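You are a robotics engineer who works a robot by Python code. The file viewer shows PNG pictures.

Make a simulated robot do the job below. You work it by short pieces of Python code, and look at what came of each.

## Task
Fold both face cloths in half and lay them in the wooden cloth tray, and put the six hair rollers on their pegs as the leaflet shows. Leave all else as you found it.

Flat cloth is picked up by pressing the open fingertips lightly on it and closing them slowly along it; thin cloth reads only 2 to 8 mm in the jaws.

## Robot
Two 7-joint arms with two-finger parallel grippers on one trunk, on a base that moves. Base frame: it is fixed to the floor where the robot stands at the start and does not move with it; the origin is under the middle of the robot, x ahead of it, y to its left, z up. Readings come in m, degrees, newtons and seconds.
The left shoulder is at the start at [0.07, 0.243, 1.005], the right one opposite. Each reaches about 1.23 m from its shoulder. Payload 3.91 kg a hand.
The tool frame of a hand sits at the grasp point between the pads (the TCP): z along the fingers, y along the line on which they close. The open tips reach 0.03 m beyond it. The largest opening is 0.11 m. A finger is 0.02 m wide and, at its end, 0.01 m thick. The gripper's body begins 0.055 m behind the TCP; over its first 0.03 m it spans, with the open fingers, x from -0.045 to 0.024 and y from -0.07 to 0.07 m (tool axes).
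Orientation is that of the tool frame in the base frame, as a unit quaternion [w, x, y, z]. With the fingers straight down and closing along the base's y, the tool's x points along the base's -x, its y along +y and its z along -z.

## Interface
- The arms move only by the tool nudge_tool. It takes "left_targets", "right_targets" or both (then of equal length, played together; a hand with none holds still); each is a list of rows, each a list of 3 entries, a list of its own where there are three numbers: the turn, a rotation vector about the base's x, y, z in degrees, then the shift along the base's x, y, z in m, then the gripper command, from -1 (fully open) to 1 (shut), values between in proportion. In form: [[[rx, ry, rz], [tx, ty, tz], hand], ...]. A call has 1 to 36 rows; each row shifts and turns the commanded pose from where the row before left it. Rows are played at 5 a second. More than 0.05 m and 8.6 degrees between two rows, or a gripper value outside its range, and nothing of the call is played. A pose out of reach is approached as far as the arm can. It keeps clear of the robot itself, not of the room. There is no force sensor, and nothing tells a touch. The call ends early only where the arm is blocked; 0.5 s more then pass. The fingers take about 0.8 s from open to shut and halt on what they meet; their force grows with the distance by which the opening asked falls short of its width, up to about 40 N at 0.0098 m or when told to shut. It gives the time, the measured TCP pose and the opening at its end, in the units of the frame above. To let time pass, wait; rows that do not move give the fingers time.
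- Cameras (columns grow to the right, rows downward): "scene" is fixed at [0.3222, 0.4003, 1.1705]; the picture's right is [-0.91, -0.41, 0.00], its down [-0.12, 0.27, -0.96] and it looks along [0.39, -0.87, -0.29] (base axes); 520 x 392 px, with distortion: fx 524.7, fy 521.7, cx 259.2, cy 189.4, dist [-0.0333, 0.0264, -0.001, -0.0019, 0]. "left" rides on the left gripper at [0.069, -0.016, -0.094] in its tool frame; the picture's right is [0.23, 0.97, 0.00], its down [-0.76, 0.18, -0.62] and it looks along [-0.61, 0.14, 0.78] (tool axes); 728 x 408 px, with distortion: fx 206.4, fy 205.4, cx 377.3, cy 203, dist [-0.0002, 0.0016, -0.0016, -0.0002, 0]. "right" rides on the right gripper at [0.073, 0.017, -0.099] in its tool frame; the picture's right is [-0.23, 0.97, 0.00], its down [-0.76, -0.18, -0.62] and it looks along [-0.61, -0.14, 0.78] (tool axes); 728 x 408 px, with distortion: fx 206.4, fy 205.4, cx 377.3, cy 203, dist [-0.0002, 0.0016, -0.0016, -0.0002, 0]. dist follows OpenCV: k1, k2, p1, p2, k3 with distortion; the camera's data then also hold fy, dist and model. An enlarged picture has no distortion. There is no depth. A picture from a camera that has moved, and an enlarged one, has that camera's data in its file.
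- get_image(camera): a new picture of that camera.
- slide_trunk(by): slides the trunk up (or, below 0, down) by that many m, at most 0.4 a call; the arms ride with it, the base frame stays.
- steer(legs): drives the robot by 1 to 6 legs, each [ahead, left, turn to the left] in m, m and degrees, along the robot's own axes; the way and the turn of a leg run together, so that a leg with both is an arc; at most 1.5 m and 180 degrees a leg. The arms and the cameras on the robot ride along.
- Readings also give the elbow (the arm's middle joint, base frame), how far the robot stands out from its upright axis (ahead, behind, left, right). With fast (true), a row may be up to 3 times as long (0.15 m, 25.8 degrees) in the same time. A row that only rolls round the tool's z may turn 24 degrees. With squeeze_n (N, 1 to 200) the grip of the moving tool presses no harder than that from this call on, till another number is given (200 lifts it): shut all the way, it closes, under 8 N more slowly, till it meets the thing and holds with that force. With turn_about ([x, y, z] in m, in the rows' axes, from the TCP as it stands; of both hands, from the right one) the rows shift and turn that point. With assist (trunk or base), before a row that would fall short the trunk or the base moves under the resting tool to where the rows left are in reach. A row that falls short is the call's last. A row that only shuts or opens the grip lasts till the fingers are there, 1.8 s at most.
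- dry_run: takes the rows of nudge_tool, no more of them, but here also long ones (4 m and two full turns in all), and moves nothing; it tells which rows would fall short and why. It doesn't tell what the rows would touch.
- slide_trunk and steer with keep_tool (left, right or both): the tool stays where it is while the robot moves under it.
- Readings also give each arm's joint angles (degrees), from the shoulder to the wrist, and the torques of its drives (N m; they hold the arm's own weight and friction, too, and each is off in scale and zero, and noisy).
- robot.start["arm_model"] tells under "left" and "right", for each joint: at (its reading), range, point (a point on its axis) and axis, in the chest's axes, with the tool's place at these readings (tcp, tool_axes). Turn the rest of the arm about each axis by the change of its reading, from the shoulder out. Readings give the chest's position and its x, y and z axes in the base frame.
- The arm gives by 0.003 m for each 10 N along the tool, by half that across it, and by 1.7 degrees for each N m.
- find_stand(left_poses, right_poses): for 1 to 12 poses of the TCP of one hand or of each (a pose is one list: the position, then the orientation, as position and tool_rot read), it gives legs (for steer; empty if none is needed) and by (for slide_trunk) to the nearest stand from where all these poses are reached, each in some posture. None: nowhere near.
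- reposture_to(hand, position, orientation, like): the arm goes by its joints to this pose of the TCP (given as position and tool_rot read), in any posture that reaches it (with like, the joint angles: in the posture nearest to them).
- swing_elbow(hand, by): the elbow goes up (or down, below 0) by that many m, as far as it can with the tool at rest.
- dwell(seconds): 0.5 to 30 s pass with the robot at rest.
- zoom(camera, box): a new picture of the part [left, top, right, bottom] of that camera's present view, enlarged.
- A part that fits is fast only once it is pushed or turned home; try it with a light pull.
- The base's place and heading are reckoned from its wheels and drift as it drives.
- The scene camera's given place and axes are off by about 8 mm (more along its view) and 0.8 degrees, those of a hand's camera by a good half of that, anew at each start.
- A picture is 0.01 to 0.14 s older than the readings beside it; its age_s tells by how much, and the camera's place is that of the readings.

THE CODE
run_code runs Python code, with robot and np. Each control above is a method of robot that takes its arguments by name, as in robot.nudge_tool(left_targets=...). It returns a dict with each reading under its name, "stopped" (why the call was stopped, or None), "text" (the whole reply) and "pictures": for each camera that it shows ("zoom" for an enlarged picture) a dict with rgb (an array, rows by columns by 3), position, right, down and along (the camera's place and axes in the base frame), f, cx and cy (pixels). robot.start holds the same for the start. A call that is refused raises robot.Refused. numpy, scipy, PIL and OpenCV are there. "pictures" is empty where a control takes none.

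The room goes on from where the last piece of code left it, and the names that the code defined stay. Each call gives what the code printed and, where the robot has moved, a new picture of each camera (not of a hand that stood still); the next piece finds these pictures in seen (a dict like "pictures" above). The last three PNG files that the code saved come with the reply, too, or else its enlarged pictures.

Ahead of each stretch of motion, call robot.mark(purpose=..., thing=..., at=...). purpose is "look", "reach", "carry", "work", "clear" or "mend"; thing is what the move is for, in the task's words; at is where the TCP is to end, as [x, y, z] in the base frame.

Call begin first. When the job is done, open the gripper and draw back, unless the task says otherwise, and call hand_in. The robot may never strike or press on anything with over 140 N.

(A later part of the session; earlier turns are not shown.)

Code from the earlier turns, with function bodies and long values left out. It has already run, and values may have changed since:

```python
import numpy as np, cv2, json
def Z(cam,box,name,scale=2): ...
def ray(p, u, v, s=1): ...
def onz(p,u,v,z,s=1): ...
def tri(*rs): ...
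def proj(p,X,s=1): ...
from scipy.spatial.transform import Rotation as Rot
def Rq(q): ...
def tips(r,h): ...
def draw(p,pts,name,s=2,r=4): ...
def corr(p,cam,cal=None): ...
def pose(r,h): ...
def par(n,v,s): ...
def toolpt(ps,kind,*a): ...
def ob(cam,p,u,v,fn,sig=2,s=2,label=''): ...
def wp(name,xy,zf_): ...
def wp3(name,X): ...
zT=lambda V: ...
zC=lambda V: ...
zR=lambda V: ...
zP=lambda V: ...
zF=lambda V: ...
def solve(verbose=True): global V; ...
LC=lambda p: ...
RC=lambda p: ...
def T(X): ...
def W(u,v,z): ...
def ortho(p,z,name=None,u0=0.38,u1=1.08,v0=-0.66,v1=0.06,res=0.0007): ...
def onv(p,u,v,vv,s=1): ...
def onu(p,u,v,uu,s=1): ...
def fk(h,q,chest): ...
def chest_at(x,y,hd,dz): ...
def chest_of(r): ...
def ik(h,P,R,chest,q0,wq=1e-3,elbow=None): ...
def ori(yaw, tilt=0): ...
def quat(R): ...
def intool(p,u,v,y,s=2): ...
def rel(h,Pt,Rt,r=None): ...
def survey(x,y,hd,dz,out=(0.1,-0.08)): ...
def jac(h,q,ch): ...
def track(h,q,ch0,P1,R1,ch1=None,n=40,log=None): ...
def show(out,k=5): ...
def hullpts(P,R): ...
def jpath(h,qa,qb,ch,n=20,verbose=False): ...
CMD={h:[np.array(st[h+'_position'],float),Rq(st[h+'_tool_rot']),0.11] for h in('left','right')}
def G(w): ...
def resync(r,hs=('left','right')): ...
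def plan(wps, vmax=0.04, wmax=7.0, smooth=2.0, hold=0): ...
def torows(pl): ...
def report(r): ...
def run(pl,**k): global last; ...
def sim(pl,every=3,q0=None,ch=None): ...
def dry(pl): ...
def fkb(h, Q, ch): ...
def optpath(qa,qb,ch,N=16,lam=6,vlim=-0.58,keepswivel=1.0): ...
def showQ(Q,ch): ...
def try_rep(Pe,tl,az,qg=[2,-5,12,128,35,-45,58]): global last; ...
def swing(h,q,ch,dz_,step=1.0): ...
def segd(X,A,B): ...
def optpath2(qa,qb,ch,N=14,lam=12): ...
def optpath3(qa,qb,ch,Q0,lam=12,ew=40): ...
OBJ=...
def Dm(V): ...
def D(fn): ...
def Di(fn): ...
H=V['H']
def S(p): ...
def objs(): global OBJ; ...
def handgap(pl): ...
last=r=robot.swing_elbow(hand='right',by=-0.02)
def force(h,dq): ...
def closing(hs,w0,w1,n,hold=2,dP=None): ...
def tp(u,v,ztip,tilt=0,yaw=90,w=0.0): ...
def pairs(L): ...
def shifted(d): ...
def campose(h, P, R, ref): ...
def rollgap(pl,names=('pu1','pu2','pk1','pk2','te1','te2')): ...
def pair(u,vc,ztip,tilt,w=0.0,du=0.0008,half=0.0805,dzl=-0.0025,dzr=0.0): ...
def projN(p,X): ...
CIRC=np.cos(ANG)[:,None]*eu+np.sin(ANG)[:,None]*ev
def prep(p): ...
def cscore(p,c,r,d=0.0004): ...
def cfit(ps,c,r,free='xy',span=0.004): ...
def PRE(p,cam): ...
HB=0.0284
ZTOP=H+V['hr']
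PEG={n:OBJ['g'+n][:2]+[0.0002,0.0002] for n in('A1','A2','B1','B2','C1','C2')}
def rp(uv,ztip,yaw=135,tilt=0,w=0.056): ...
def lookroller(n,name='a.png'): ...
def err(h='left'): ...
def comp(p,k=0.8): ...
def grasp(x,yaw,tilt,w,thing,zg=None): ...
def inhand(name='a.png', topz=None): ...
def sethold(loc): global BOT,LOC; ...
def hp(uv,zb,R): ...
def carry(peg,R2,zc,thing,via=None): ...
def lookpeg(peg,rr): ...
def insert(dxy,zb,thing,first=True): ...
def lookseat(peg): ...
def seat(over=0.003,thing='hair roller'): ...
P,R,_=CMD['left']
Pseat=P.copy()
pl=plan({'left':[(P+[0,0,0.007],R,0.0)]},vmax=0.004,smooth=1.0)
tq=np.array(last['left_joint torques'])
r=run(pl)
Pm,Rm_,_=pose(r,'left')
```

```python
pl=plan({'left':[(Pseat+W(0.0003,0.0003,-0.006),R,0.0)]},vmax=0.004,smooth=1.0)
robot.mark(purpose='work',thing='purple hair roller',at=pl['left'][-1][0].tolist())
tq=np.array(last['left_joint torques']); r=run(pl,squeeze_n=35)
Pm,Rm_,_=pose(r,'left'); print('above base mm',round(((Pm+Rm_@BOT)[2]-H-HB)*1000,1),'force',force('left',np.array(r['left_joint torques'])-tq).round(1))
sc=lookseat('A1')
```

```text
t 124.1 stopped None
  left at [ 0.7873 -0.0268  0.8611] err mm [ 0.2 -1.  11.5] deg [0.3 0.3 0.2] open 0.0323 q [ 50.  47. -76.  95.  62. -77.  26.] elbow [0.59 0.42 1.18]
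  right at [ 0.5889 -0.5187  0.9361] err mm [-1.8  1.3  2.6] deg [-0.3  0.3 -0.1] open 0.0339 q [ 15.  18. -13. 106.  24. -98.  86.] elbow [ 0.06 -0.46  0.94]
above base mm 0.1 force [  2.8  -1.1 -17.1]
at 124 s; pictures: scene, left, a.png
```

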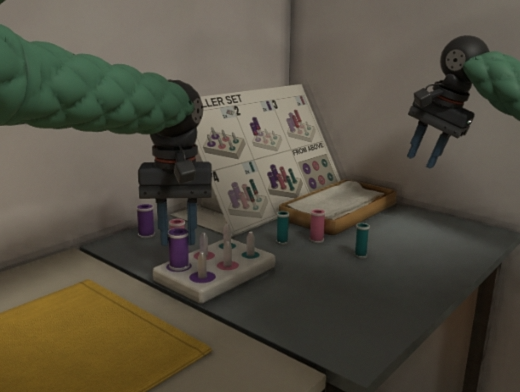

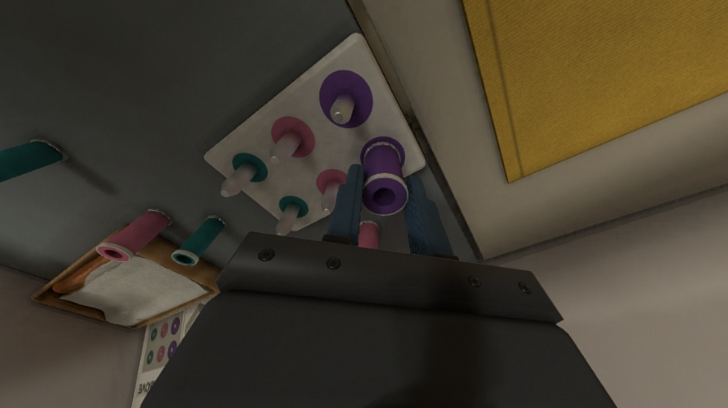

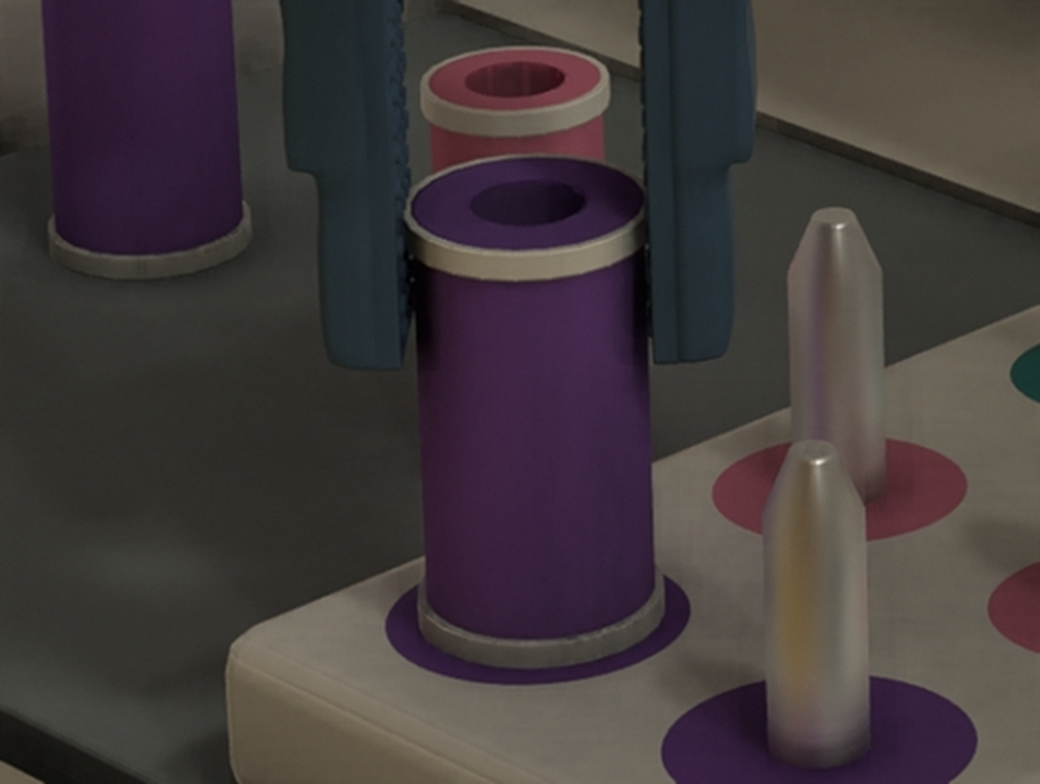

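```python
pl=plan({'left':[(Pseat+W(0.0003,0.0003,0.0065),R,0.0)]},vmax=0.005,smooth=1.0)
robot.mark(purpose='work',thing='purple hair roller',at=pl['left'][-1][0].tolist())
tq=np.array(last['left_joint torques']); r=run(pl,squeeze_n=12)
Pm,Rm_,_=pose(r,'left'); print('above base mm',round(((Pm+Rm_@BOT)[2]-H-HB)*1000,1),'force',force('left',np.array(r['left_joint torques'])-tq).round(1))
sd_=lookseat('A1')
```

```text
t 125.2 stopped None
  left at [ 0.787  -0.0252  0.8642] err mm [-0.1  0.6  2.1] deg [-0.2 -0.2  0.1] open 0.0324 q [ 50.  48. -75.  96.  62. -77.  26.] elbow [0.59 0.42 1.19]
  right at [ 0.5895 -0.5189  0.9359] err mm [-1.2  1.1  2.4] deg [-0.3  0.4 -0.1] open 0.0339 q [ 15.  18. -13. 106.  24. -98.  86.] elbow [ 0.06 -0.46  0.94]
above base mm 3.2 force [-2.6  5.2 17.8]
at 125 s; pictures: scene, left, a.png
```

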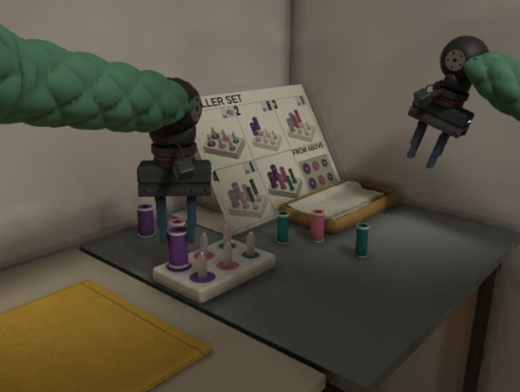

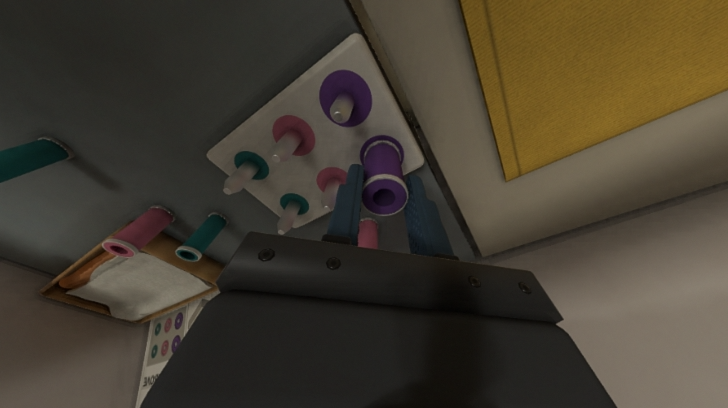

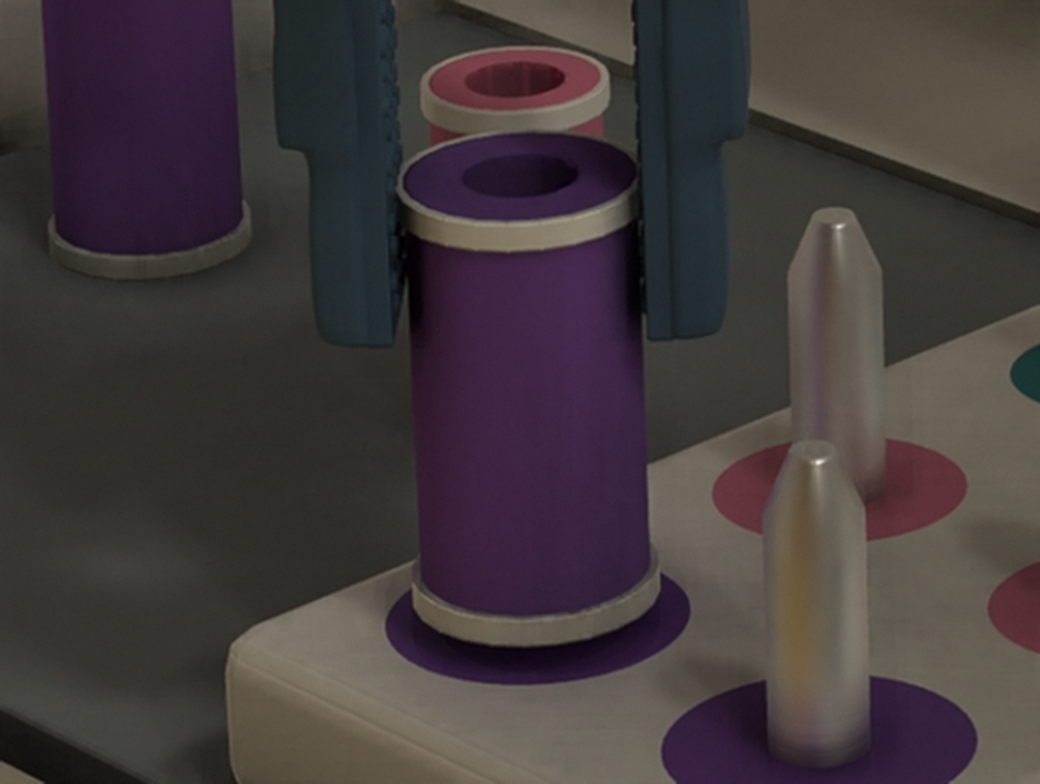

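```python
def release(wopen,thing,down=0.0):
    P,R,_=CMD['left']; P=P-[0,0,down]
    robot.mark(purpose='clear',thing=thing,at=(P+[0,0,0.04]).tolist())
    rows=([(P+[0,0,down*0.4],R,0.0),(P,R,0.0)] if down else [])+[(P,R,wopen)]
    return run({'left':rows},squeeze_n=15)
def goroller(n,yaw,tilt,w,thing,fwd=0.0,via=None):
    P,R,w0=CMD['left']; tip=T(P+0.03*R[:,2]); t=OBJ[n][:2]+[fwd,0]; dv=(t-tip[:2])/np.linalg.norm(t-tip[:2]); zc=H+HB+V['hr']+0.02
    R2=ori(yaw,tilt); sl=lambda s:Rot.from_rotvec(s*Rot.from_matrix(R2@R.T).as_rotvec()).as_matrix()@R
    def at(uv,z,R_,w_): return (W(uv[0],uv[1],z)-0.03*R_[:,2],R_,w_)
    L=[at(tip[:2],zc-0.008,R,w0),at(tip[:2]+dv*0.015,zc+0.004,sl(0.05),w0)]+(via or [])+[at(t-dv*0.02,zc-0.002,sl(0.92),w),at(t,0.842,R2,w)]
    pl=plan({'left':L},vmax=[0.018,0.025]+[0.04]*len(via or [])+[0.04,0.02],wmax=7.5,smooth=1.6)
    d=robot.dry_run(**torows(pl)); print(d['text'],len(pl['left'])); assert d['text'].startswith('every')
    sim(pl,100)
    robot.mark(purpose='reach',thing=thing,at=pl['left'][-1][0].tolist())
    return run(pl)
r=release(0.052,'purple hair roller',0.004)
r=goroller('pu1',180,18,0.056,'purple hair roller',fwd=0.004)
x=lookroller('pu1'); lookseat('A1')
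Z('scene',[130,195,290,310],'b.png');
```

```text
t 126.1 stopped None
  left at [ 0.7854 -0.0256  0.8597] err mm [-1.7  0.1  1.6] deg [-0.1  0.1  0.1] open 0.0523 q [ 50.  48. -75.  96.  62. -77.  26.] elbow [0.59 0.42 1.18]
  right at [ 0.5899 -0.5189  0.9361] err mm [-0.9  1.1  2.6] deg [-0.3  0.4 -0.1] open 0.0339 q [ 15.  18. -13. 106.  24. -98.  86.] elbow [ 0.06 -0.46  0.94]
every row is in reach 12
left 12 rows
   11 [ 0.986 -0.117  0.871] [ 55.  31. -69.  67.  46. -70.  60.] elbow [0.63 0.27 1.16] err 0.000
t 129.5 stopped None
  left at [ 0.9871 -0.116   0.8748] err mm [0.6 1.  4.3] deg [ 0.  -0.  -0.2] open 0.0565 q [ 55.  32. -69.  70.  46. -71.  61.] elbow [0.63 0.28 1.16]
  right at [ 0.5897 -0.5195  0.9358] err mm [-1.   0.5  2.3] deg [-0.3  0.4 -0.1] open 0.0339 q [ 15.  18. -13. 106.  24. -98.  86.] elbow [ 0.06 -0.46  0.94]
pu1 hole at [ 0.9923 -0.1182] score 1.71 vs map [ 0.6 -1.1]
at 130 s; pictures: scene, left, a.png, b.png
```

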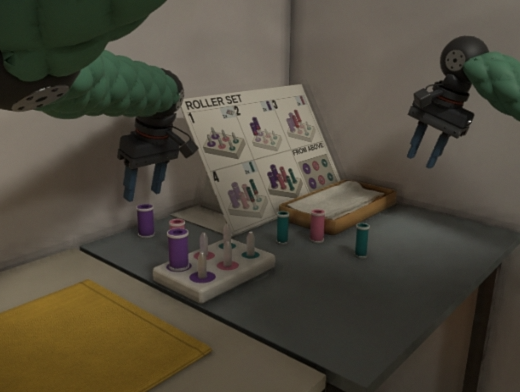

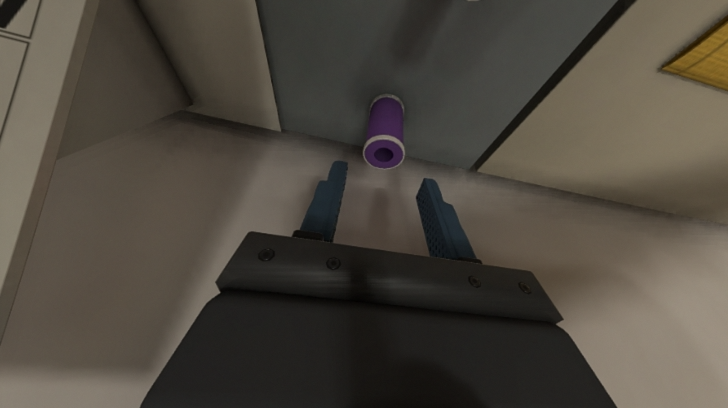

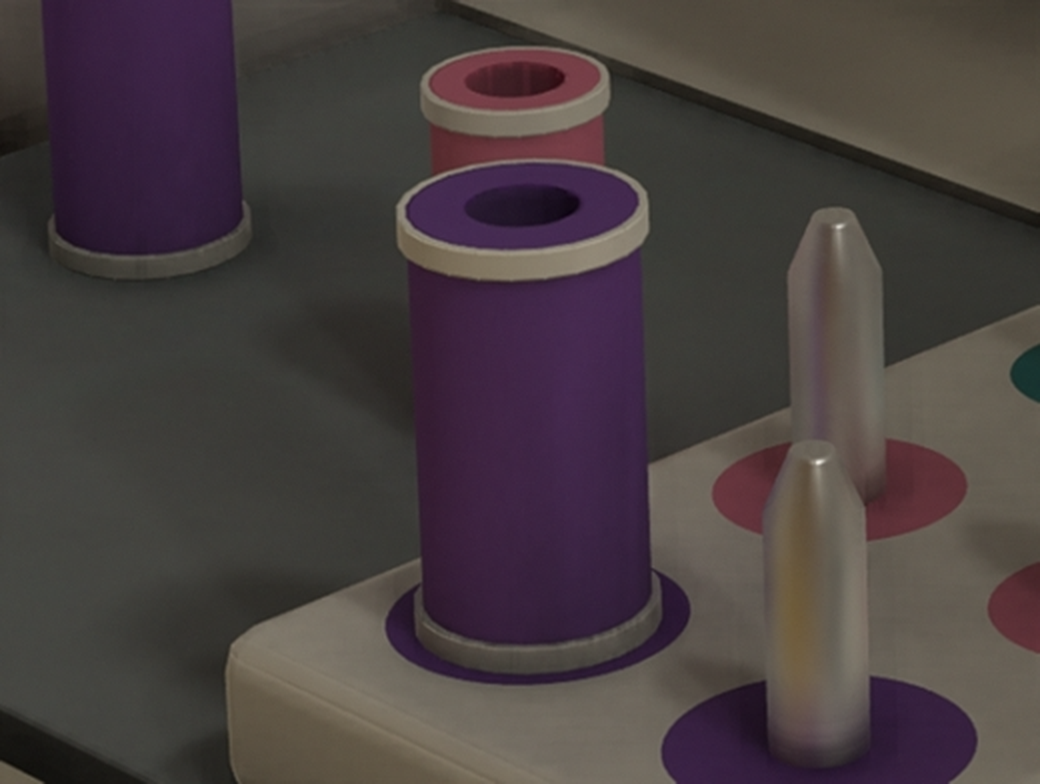

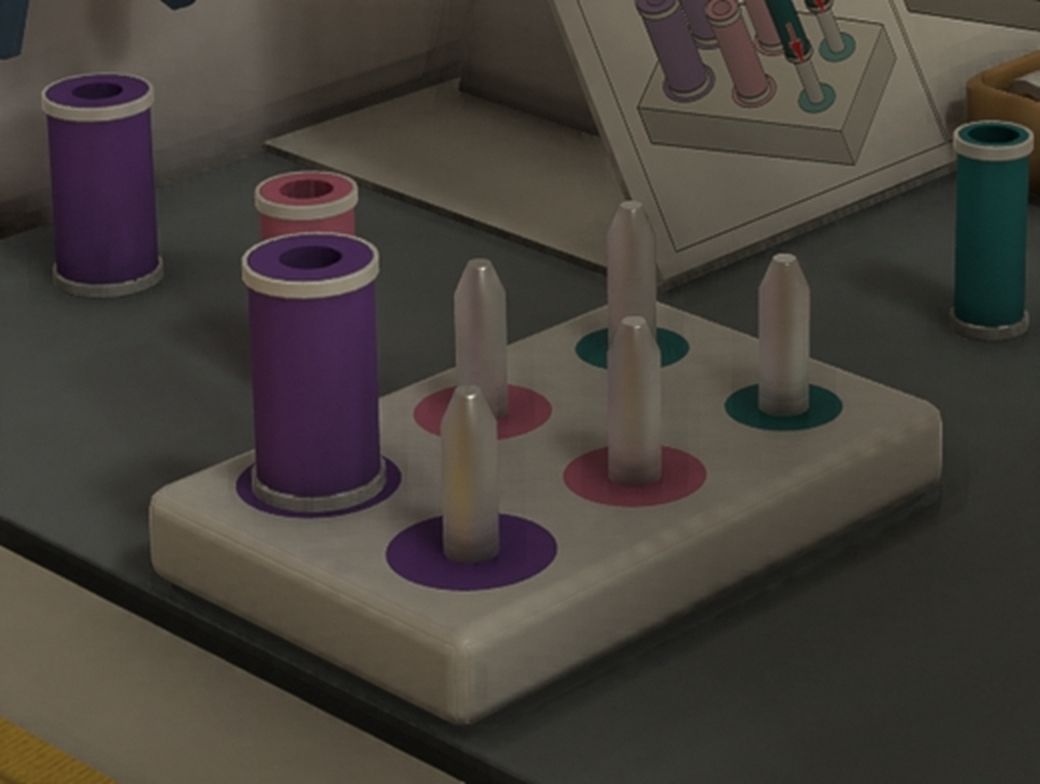

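```python
def refit():
    p=S(robot.zoom(camera='scene',box=[150,215,280,312])['pictures']['zoom'])
    for n,r_ in (('A1',.0208),('A2',.0208),('B1',.0184),('B2',.0184),('C1',.0158),('C2',.0158)):
        x,s=cfit(p,[*PEG[n],H+HB],r_,'xy',0.002); print(n,((x[:2]-PEG[n])*1000).round(1),round(s,2),end='; ')
    print()
refit()
r=grasp(x+[0.004,0],180,18,0.056,'purple hair roller')
def inhand(xy,name='a.png'):
    P,R,_=pose(last,'left'); c=np.r_[xy,ZTOP]
    p=LC(Z('left',[310,110,470,240],name)); x,s=cfit(p,c,0.0076,'xy',0.005)
    draw(p,[W(*x[:3])+0.0076*k for k in CIRC[::9]],name,r=2)
    loc=R.T@(W(*x[:3])-P); print('hole',x[:3],'score %.2f'%s,'in tool mm',(loc*1000).round(1)); return loc
loc=inhand(x,'c.png'); sethold(loc)
assert 0.030<r['left_opening']<0.036
PEG['A2']=PEG['A2']+[-0.0011,0.0]
r=carry('A2',ori(180,18),0.868,'purple hair roller')
ps,pl_=lookpeg('A2',0.0172)
```

```text
A1 [-1.1  0.2] 1.3; A2 [-0.9 -0.4] 1.56; B1 [-0.8  0.5] 1.0; B2 [-0.8 -0.4] 1.12; C1 [-0.4  0.6] 1.24; C2 [-0.4 -0.2] 1.42; 
t 133.3 stopped None
  left at [ 0.9859 -0.116   0.83  ] err mm [-0.6  2.9  4. ] deg [ 0.  -0.  -0.2] open 0.0335 q [ 54.  31. -70.  65.  46. -67.  61.] elbow [0.62 0.27 1.15]
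  right at [ 0.5897 -0.5195  0.9358] err mm [-1.   0.5  2.3] deg [-0.3  0.4 -0.1] open 0.0339 q [ 15.  18. -13. 106.  24. -98.  86.] elbow [ 0.06 -0.46  0.94]
hole [ 0.9934 -0.1167  0.8228] score 1.34 in tool mm [-4.9 -0.7  9.1]
every row is in reach 16
t 136.9 stopped None
  left at [ 0.7238 -0.0222  0.9076] err mm [0.2 2.5 2.2] deg [-0.2 -0.2 -0. ] open 0.0335 q [ 44.  52. -72. 113.  39. -81.  85.] elbow [0.56 0.47 1.17]
  right at [ 0.5898 -0.5189  0.9361] err mm [-0.9  1.1  2.6] deg [-0.3  0.4 -0.1] open 0.0339 q [ 15.  18. -13. 106.  24. -98.  86.] elbow [ 0.06 -0.46  0.93]
bottom by readings [ 0.7314 -0.0232  0.8383] to peg mm [-0.4 -2.2] gap 6.2
disc seen at [ 0.7322 -0.026 ] vs map [ 1.2 -0.6] score 1.73
at 137 s; pictures: scene, left, c.png, a.png, b.png
```

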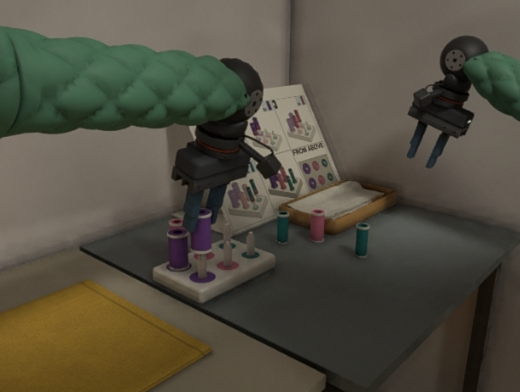

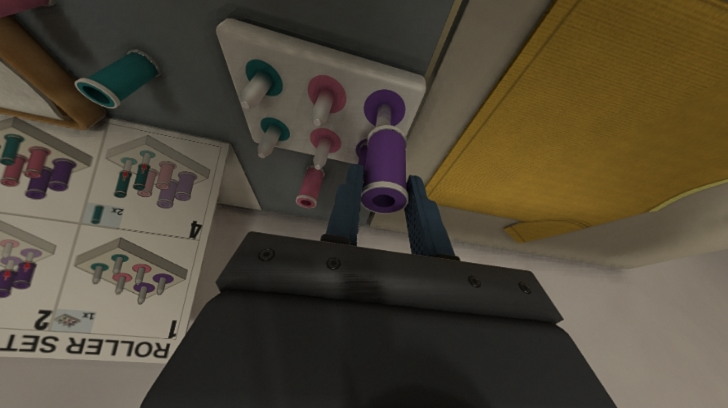

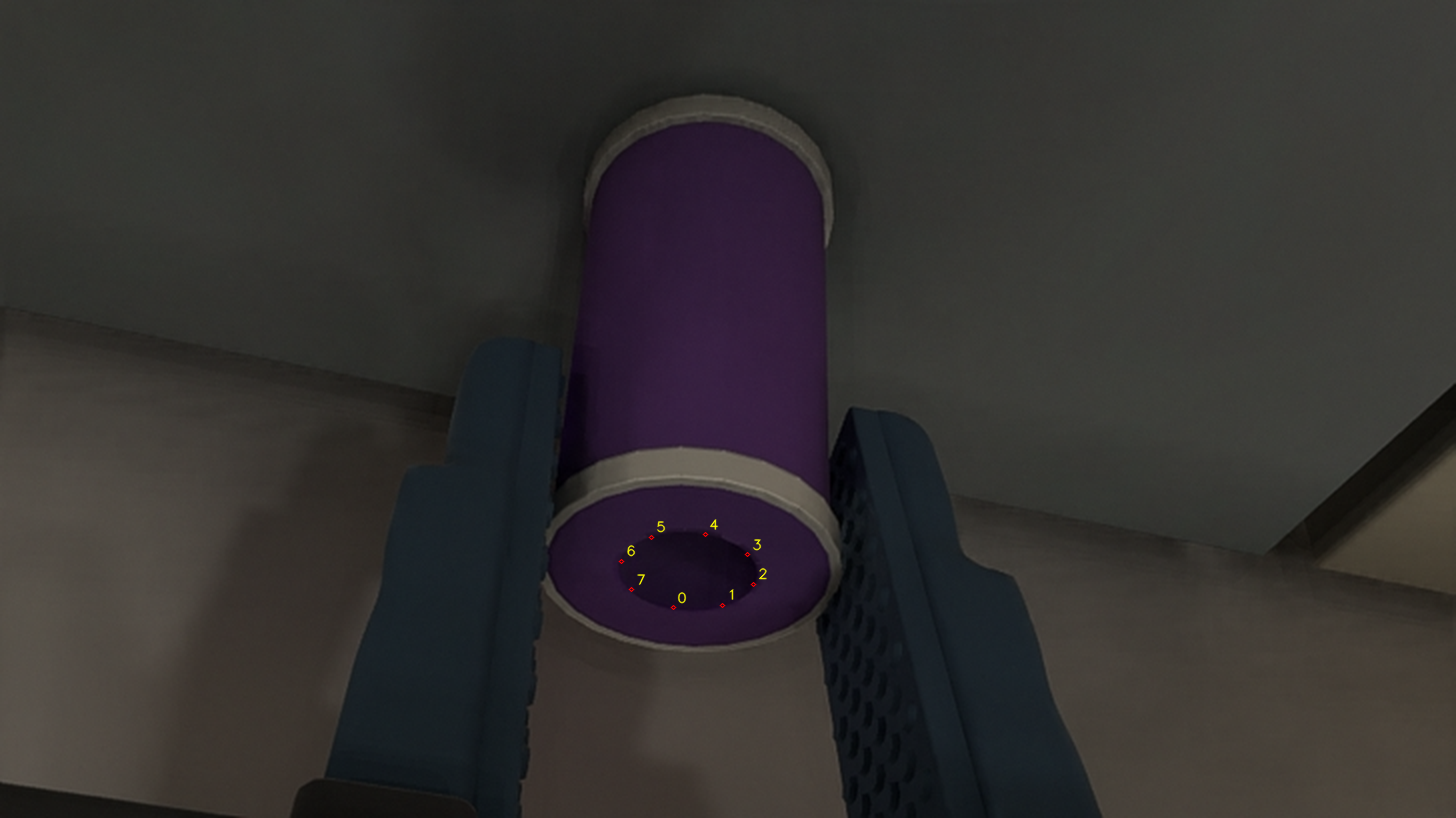

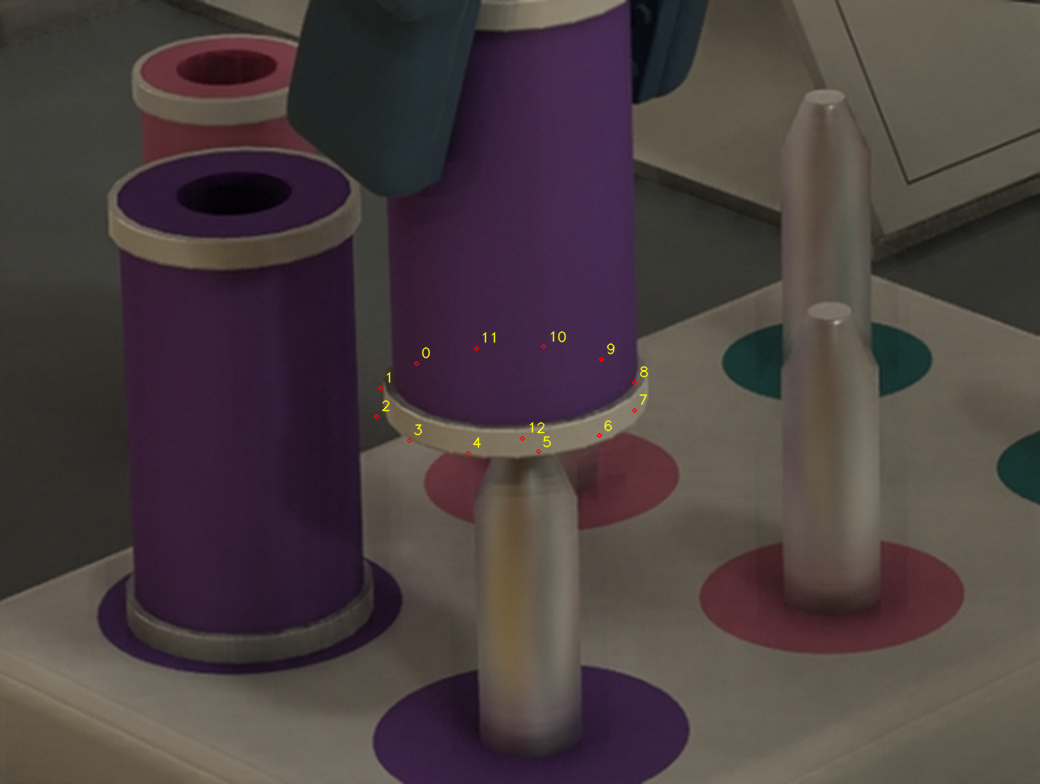

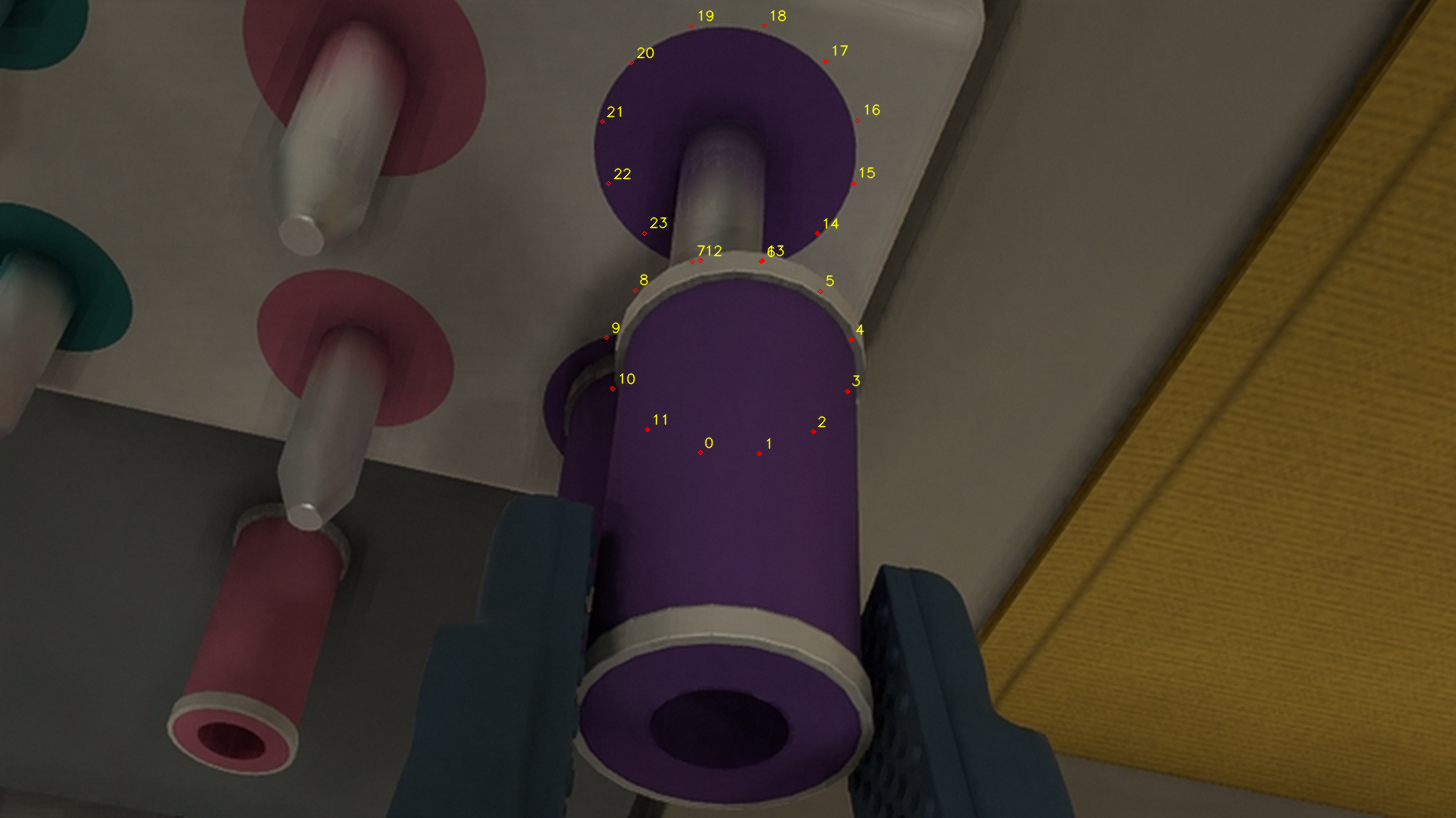

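```python
r=insert((0.0017,-0.0040),H+HB-0.0015,'purple hair roller')
lookseat('A2'); Z('left',[320,105,450,235],'b.png');
```

```text
t 139.2 stopped None
  left at [ 0.7257 -0.0264  0.8563] err mm [0.4 2.3 1.6] deg [ 0.2 -0.1  0.2] open 0.0335 q [ 41.  49. -72. 109.  36. -78.  84.] elbow [0.55 0.45 1.15]
  right at [ 0.5898 -0.519   0.936 ] err mm [-1.   1.   2.5] deg [-0.3  0.4 -0.1] open 0.0339 q [ 15.  18. -13. 106.  24. -98.  86.] elbow [ 0.06 -0.46  0.93]
bottom [ 0.7333 -0.0269  0.787 ] above base mm -2.1 force [-0.5 -3.5 -2.6]
at 139 s; pictures: scene, left, a.png, b.png
```

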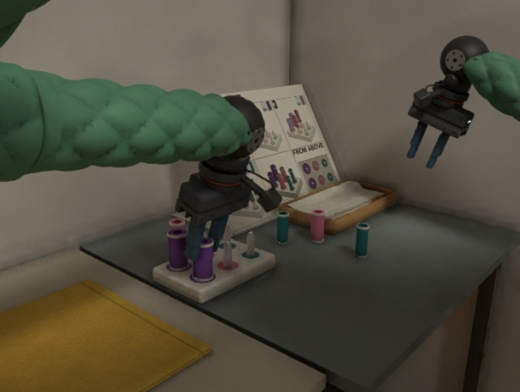

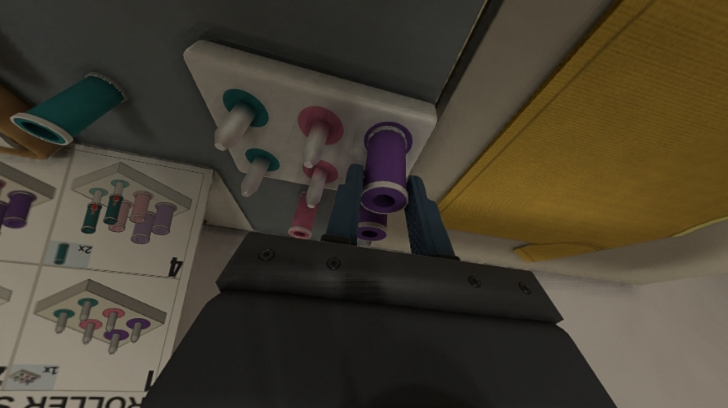

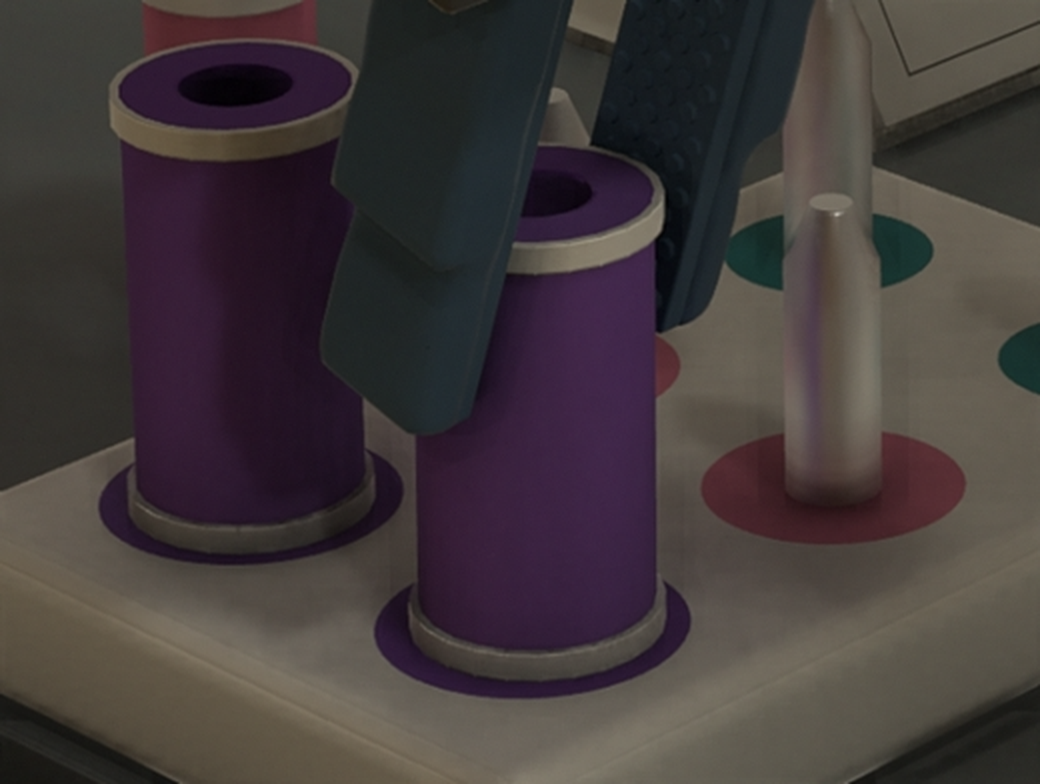

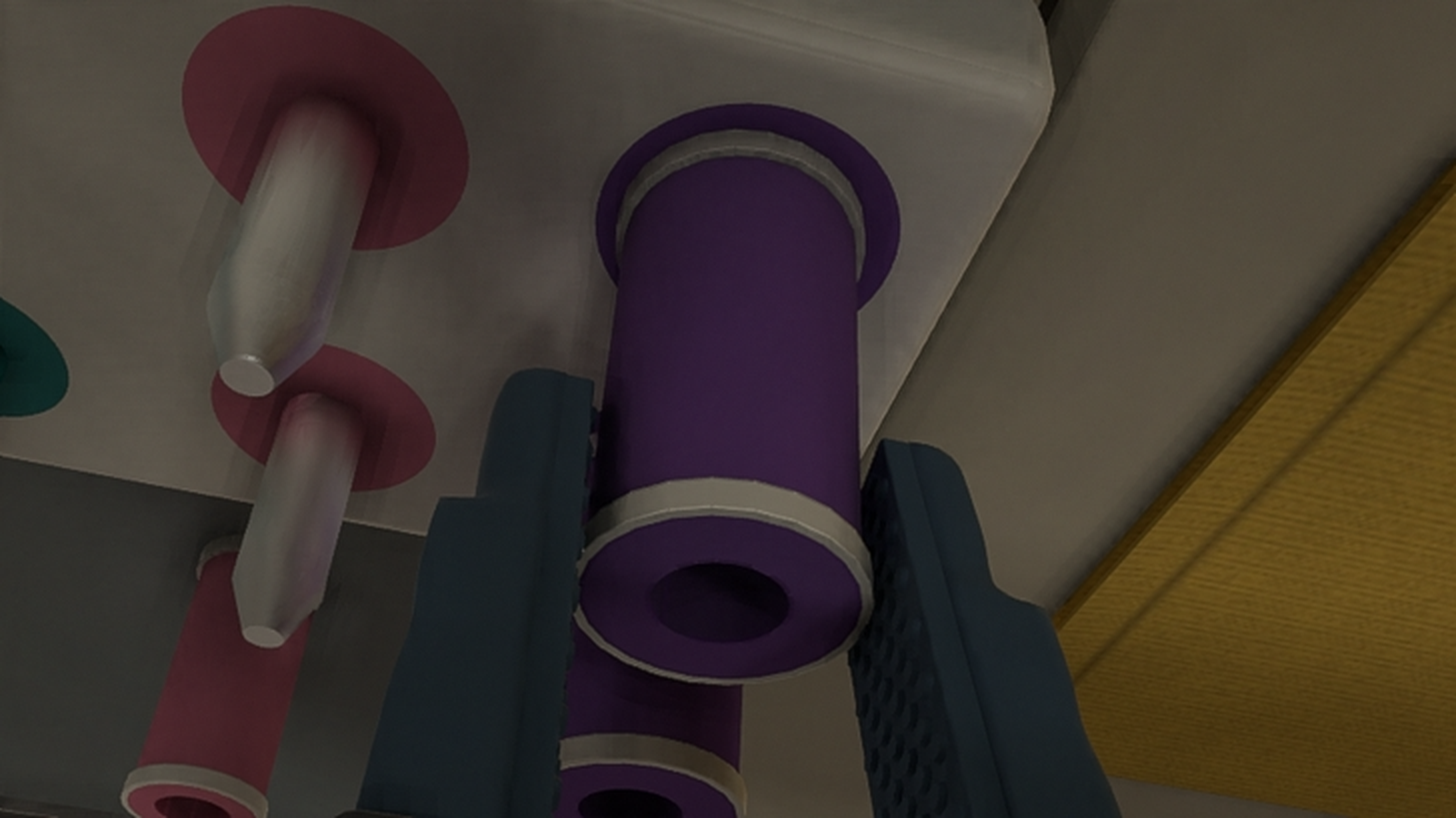

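```python
r=release(0.050,'purple hair roller')
r=goroller('pk1',135,0,0.052,'pink hair roller')
x=lookroller('pk1'); refit()
Z('scene',[130,195,290,310],'b.png');
```

```text
t 140.0 stopped None
  left at [ 0.7258 -0.0286  0.8554] err mm [0.5 0.1 0.7] deg [-0.2  0.  -0.1] open 0.0503 q [ 41.  50. -72. 109.  36. -78.  84.] elbow [0.55 0.45 1.15]
  right at [ 0.5897 -0.5192  0.9361] err mm [-1.   0.8  2.6] deg [-0.3  0.4 -0.1] open 0.0339 q [ 15.  18. -13. 106.  24. -98.  86.] elbow [ 0.06 -0.46  0.94]
every row is in reach 12
left 12 rows
   11 [ 0.88  -0.104  0.872] [ 56.  36. -76.  77.  65. -78.  18.] elbow [0.63 0.31 1.18] err 0.000
t 142.7 stopped None
  left at [ 0.8796 -0.1024  0.8745] err mm [-0.5  1.9  2.5] deg [-0.2  0.2 -0. ] open 0.0514 q [ 57.  38. -76.  79.  65. -78.  19.] elbow [0.63 0.33 1.19]
  right at [ 0.5897 -0.5192  0.936 ] err mm [-1.   0.8  2.5] deg [-0.3  0.4 -0.1] open 0.0339 q [ 15.  18. -13. 106.  24. -98.  86.] elbow [ 0.06 -0.47  0.94]
pk1 hole at [ 0.8803 -0.1041] score 1.84 vs map [0.2 0.3]
A1 [-1.1  0.2] 1.28; A2 [ 0.2 -0.5] 1.32; B1 [-0.7  0.3] 0.53; B2 [-0.8 -0.4] 1.12; C1 [-0.3  0.6] 1.23; C2 [-0.5 -0.2] 1.41;
at 143 s; pictures: scene, left, a.png, b.png
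```

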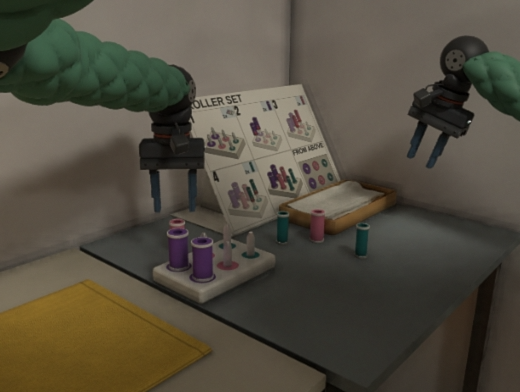

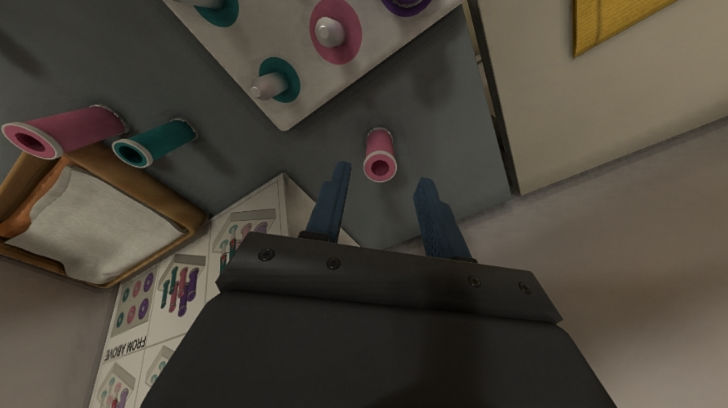

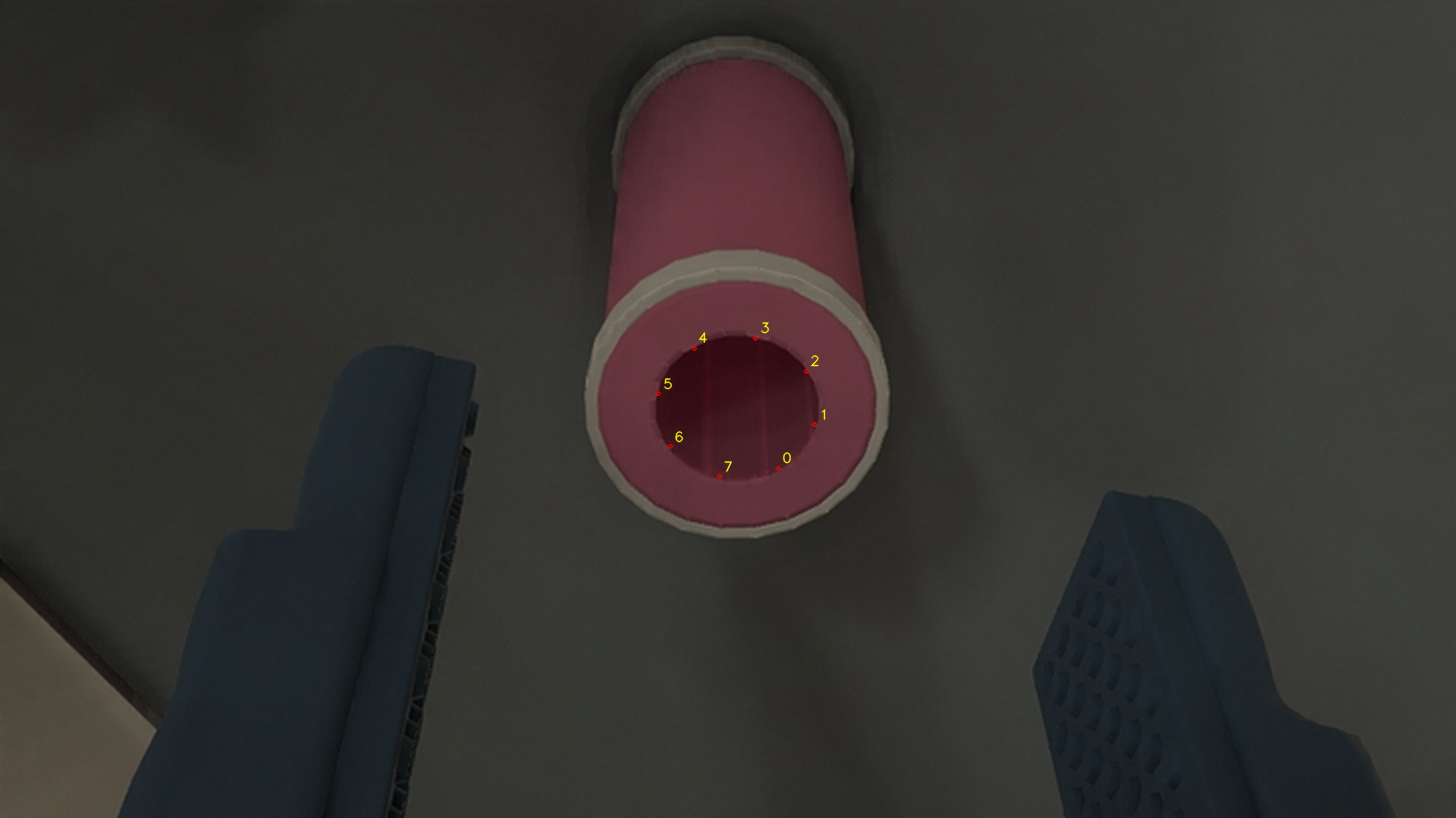

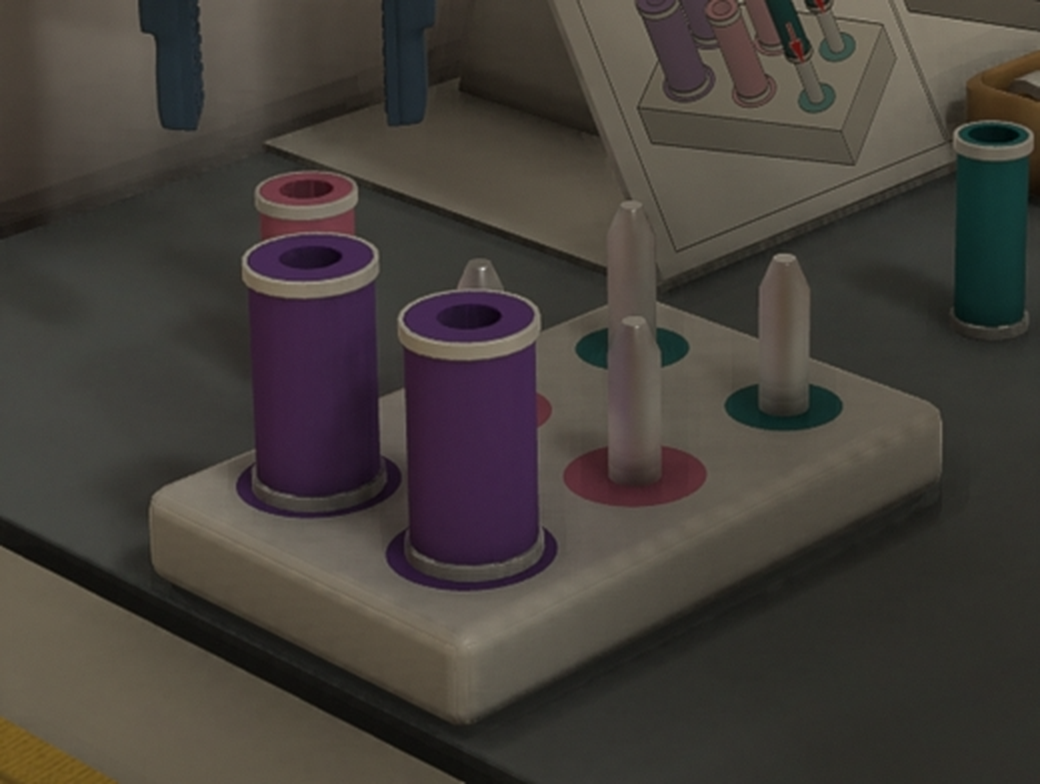

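```python
for n,d_ in (('B1',(-.0007,.0004)),('B2',(-.0008,-.0004)),('C1',(-.0003,.0006)),('C2',(-.0005,-.0002))): PEG[n]=PEG[n]+d_
r=grasp(x,135,0,0.052,'pink hair roller')
loc=inhand(x,'c.png'); sethold(loc)
assert 0.025<r['left_opening']<0.031
r=carry('B1',ori(135),0.850,'pink hair roller')
ps,pl_=lookpeg('B1',0.0148)
```

```text
t 146.4 stopped None
  left at [ 0.8811 -0.1052  0.8327] err mm [0.5 0.4 3.9] deg [-0.1  0.4 -0.2] open 0.0279 q [ 55.  36. -76.  76.  64. -76.  18.] elbow [0.62 0.31 1.17]
  right at [ 0.5898 -0.5195  0.9357] err mm [-0.9  0.5  2.2] deg [-0.3  0.4 -0.1] open 0.0339 q [ 15.  18. -13. 106.  24. -98.  86.] elbow [ 0.06 -0.47  0.94]
hole [ 0.8794 -0.1061  0.8228] score 1.42 in tool mm [ 0.5 -1.8  9.9]
every row is in reach 10
t 149.6 stopped None
  left at [ 0.7871 -0.081   0.9112] err mm [-1.3  1.8  3.1] deg [-0.1  0.4 -0.2] open 0.0279 q [ 55.  44. -76.  96.  64. -81.  29.] elbow [0.61 0.39 1.2 ]
  right at [ 0.5898 -0.5191  0.936 ] err mm [-0.9  0.9  2.5] deg [-0.3  0.4 -0.1] open 0.0339 q [ 15.  18. -13. 106.  24. -98.  86.] elbow [ 0.06 -0.46  0.93]
bottom by readings [ 0.7854 -0.0819  0.8392] to peg mm [ 1.8 -1.6] gap 7.1
disc seen at [ 0.788  -0.0836] vs map [ 0.8 -0.1] score 1.15
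at 150 s; pictures: scene, left, c.png, a.png, b.png
```

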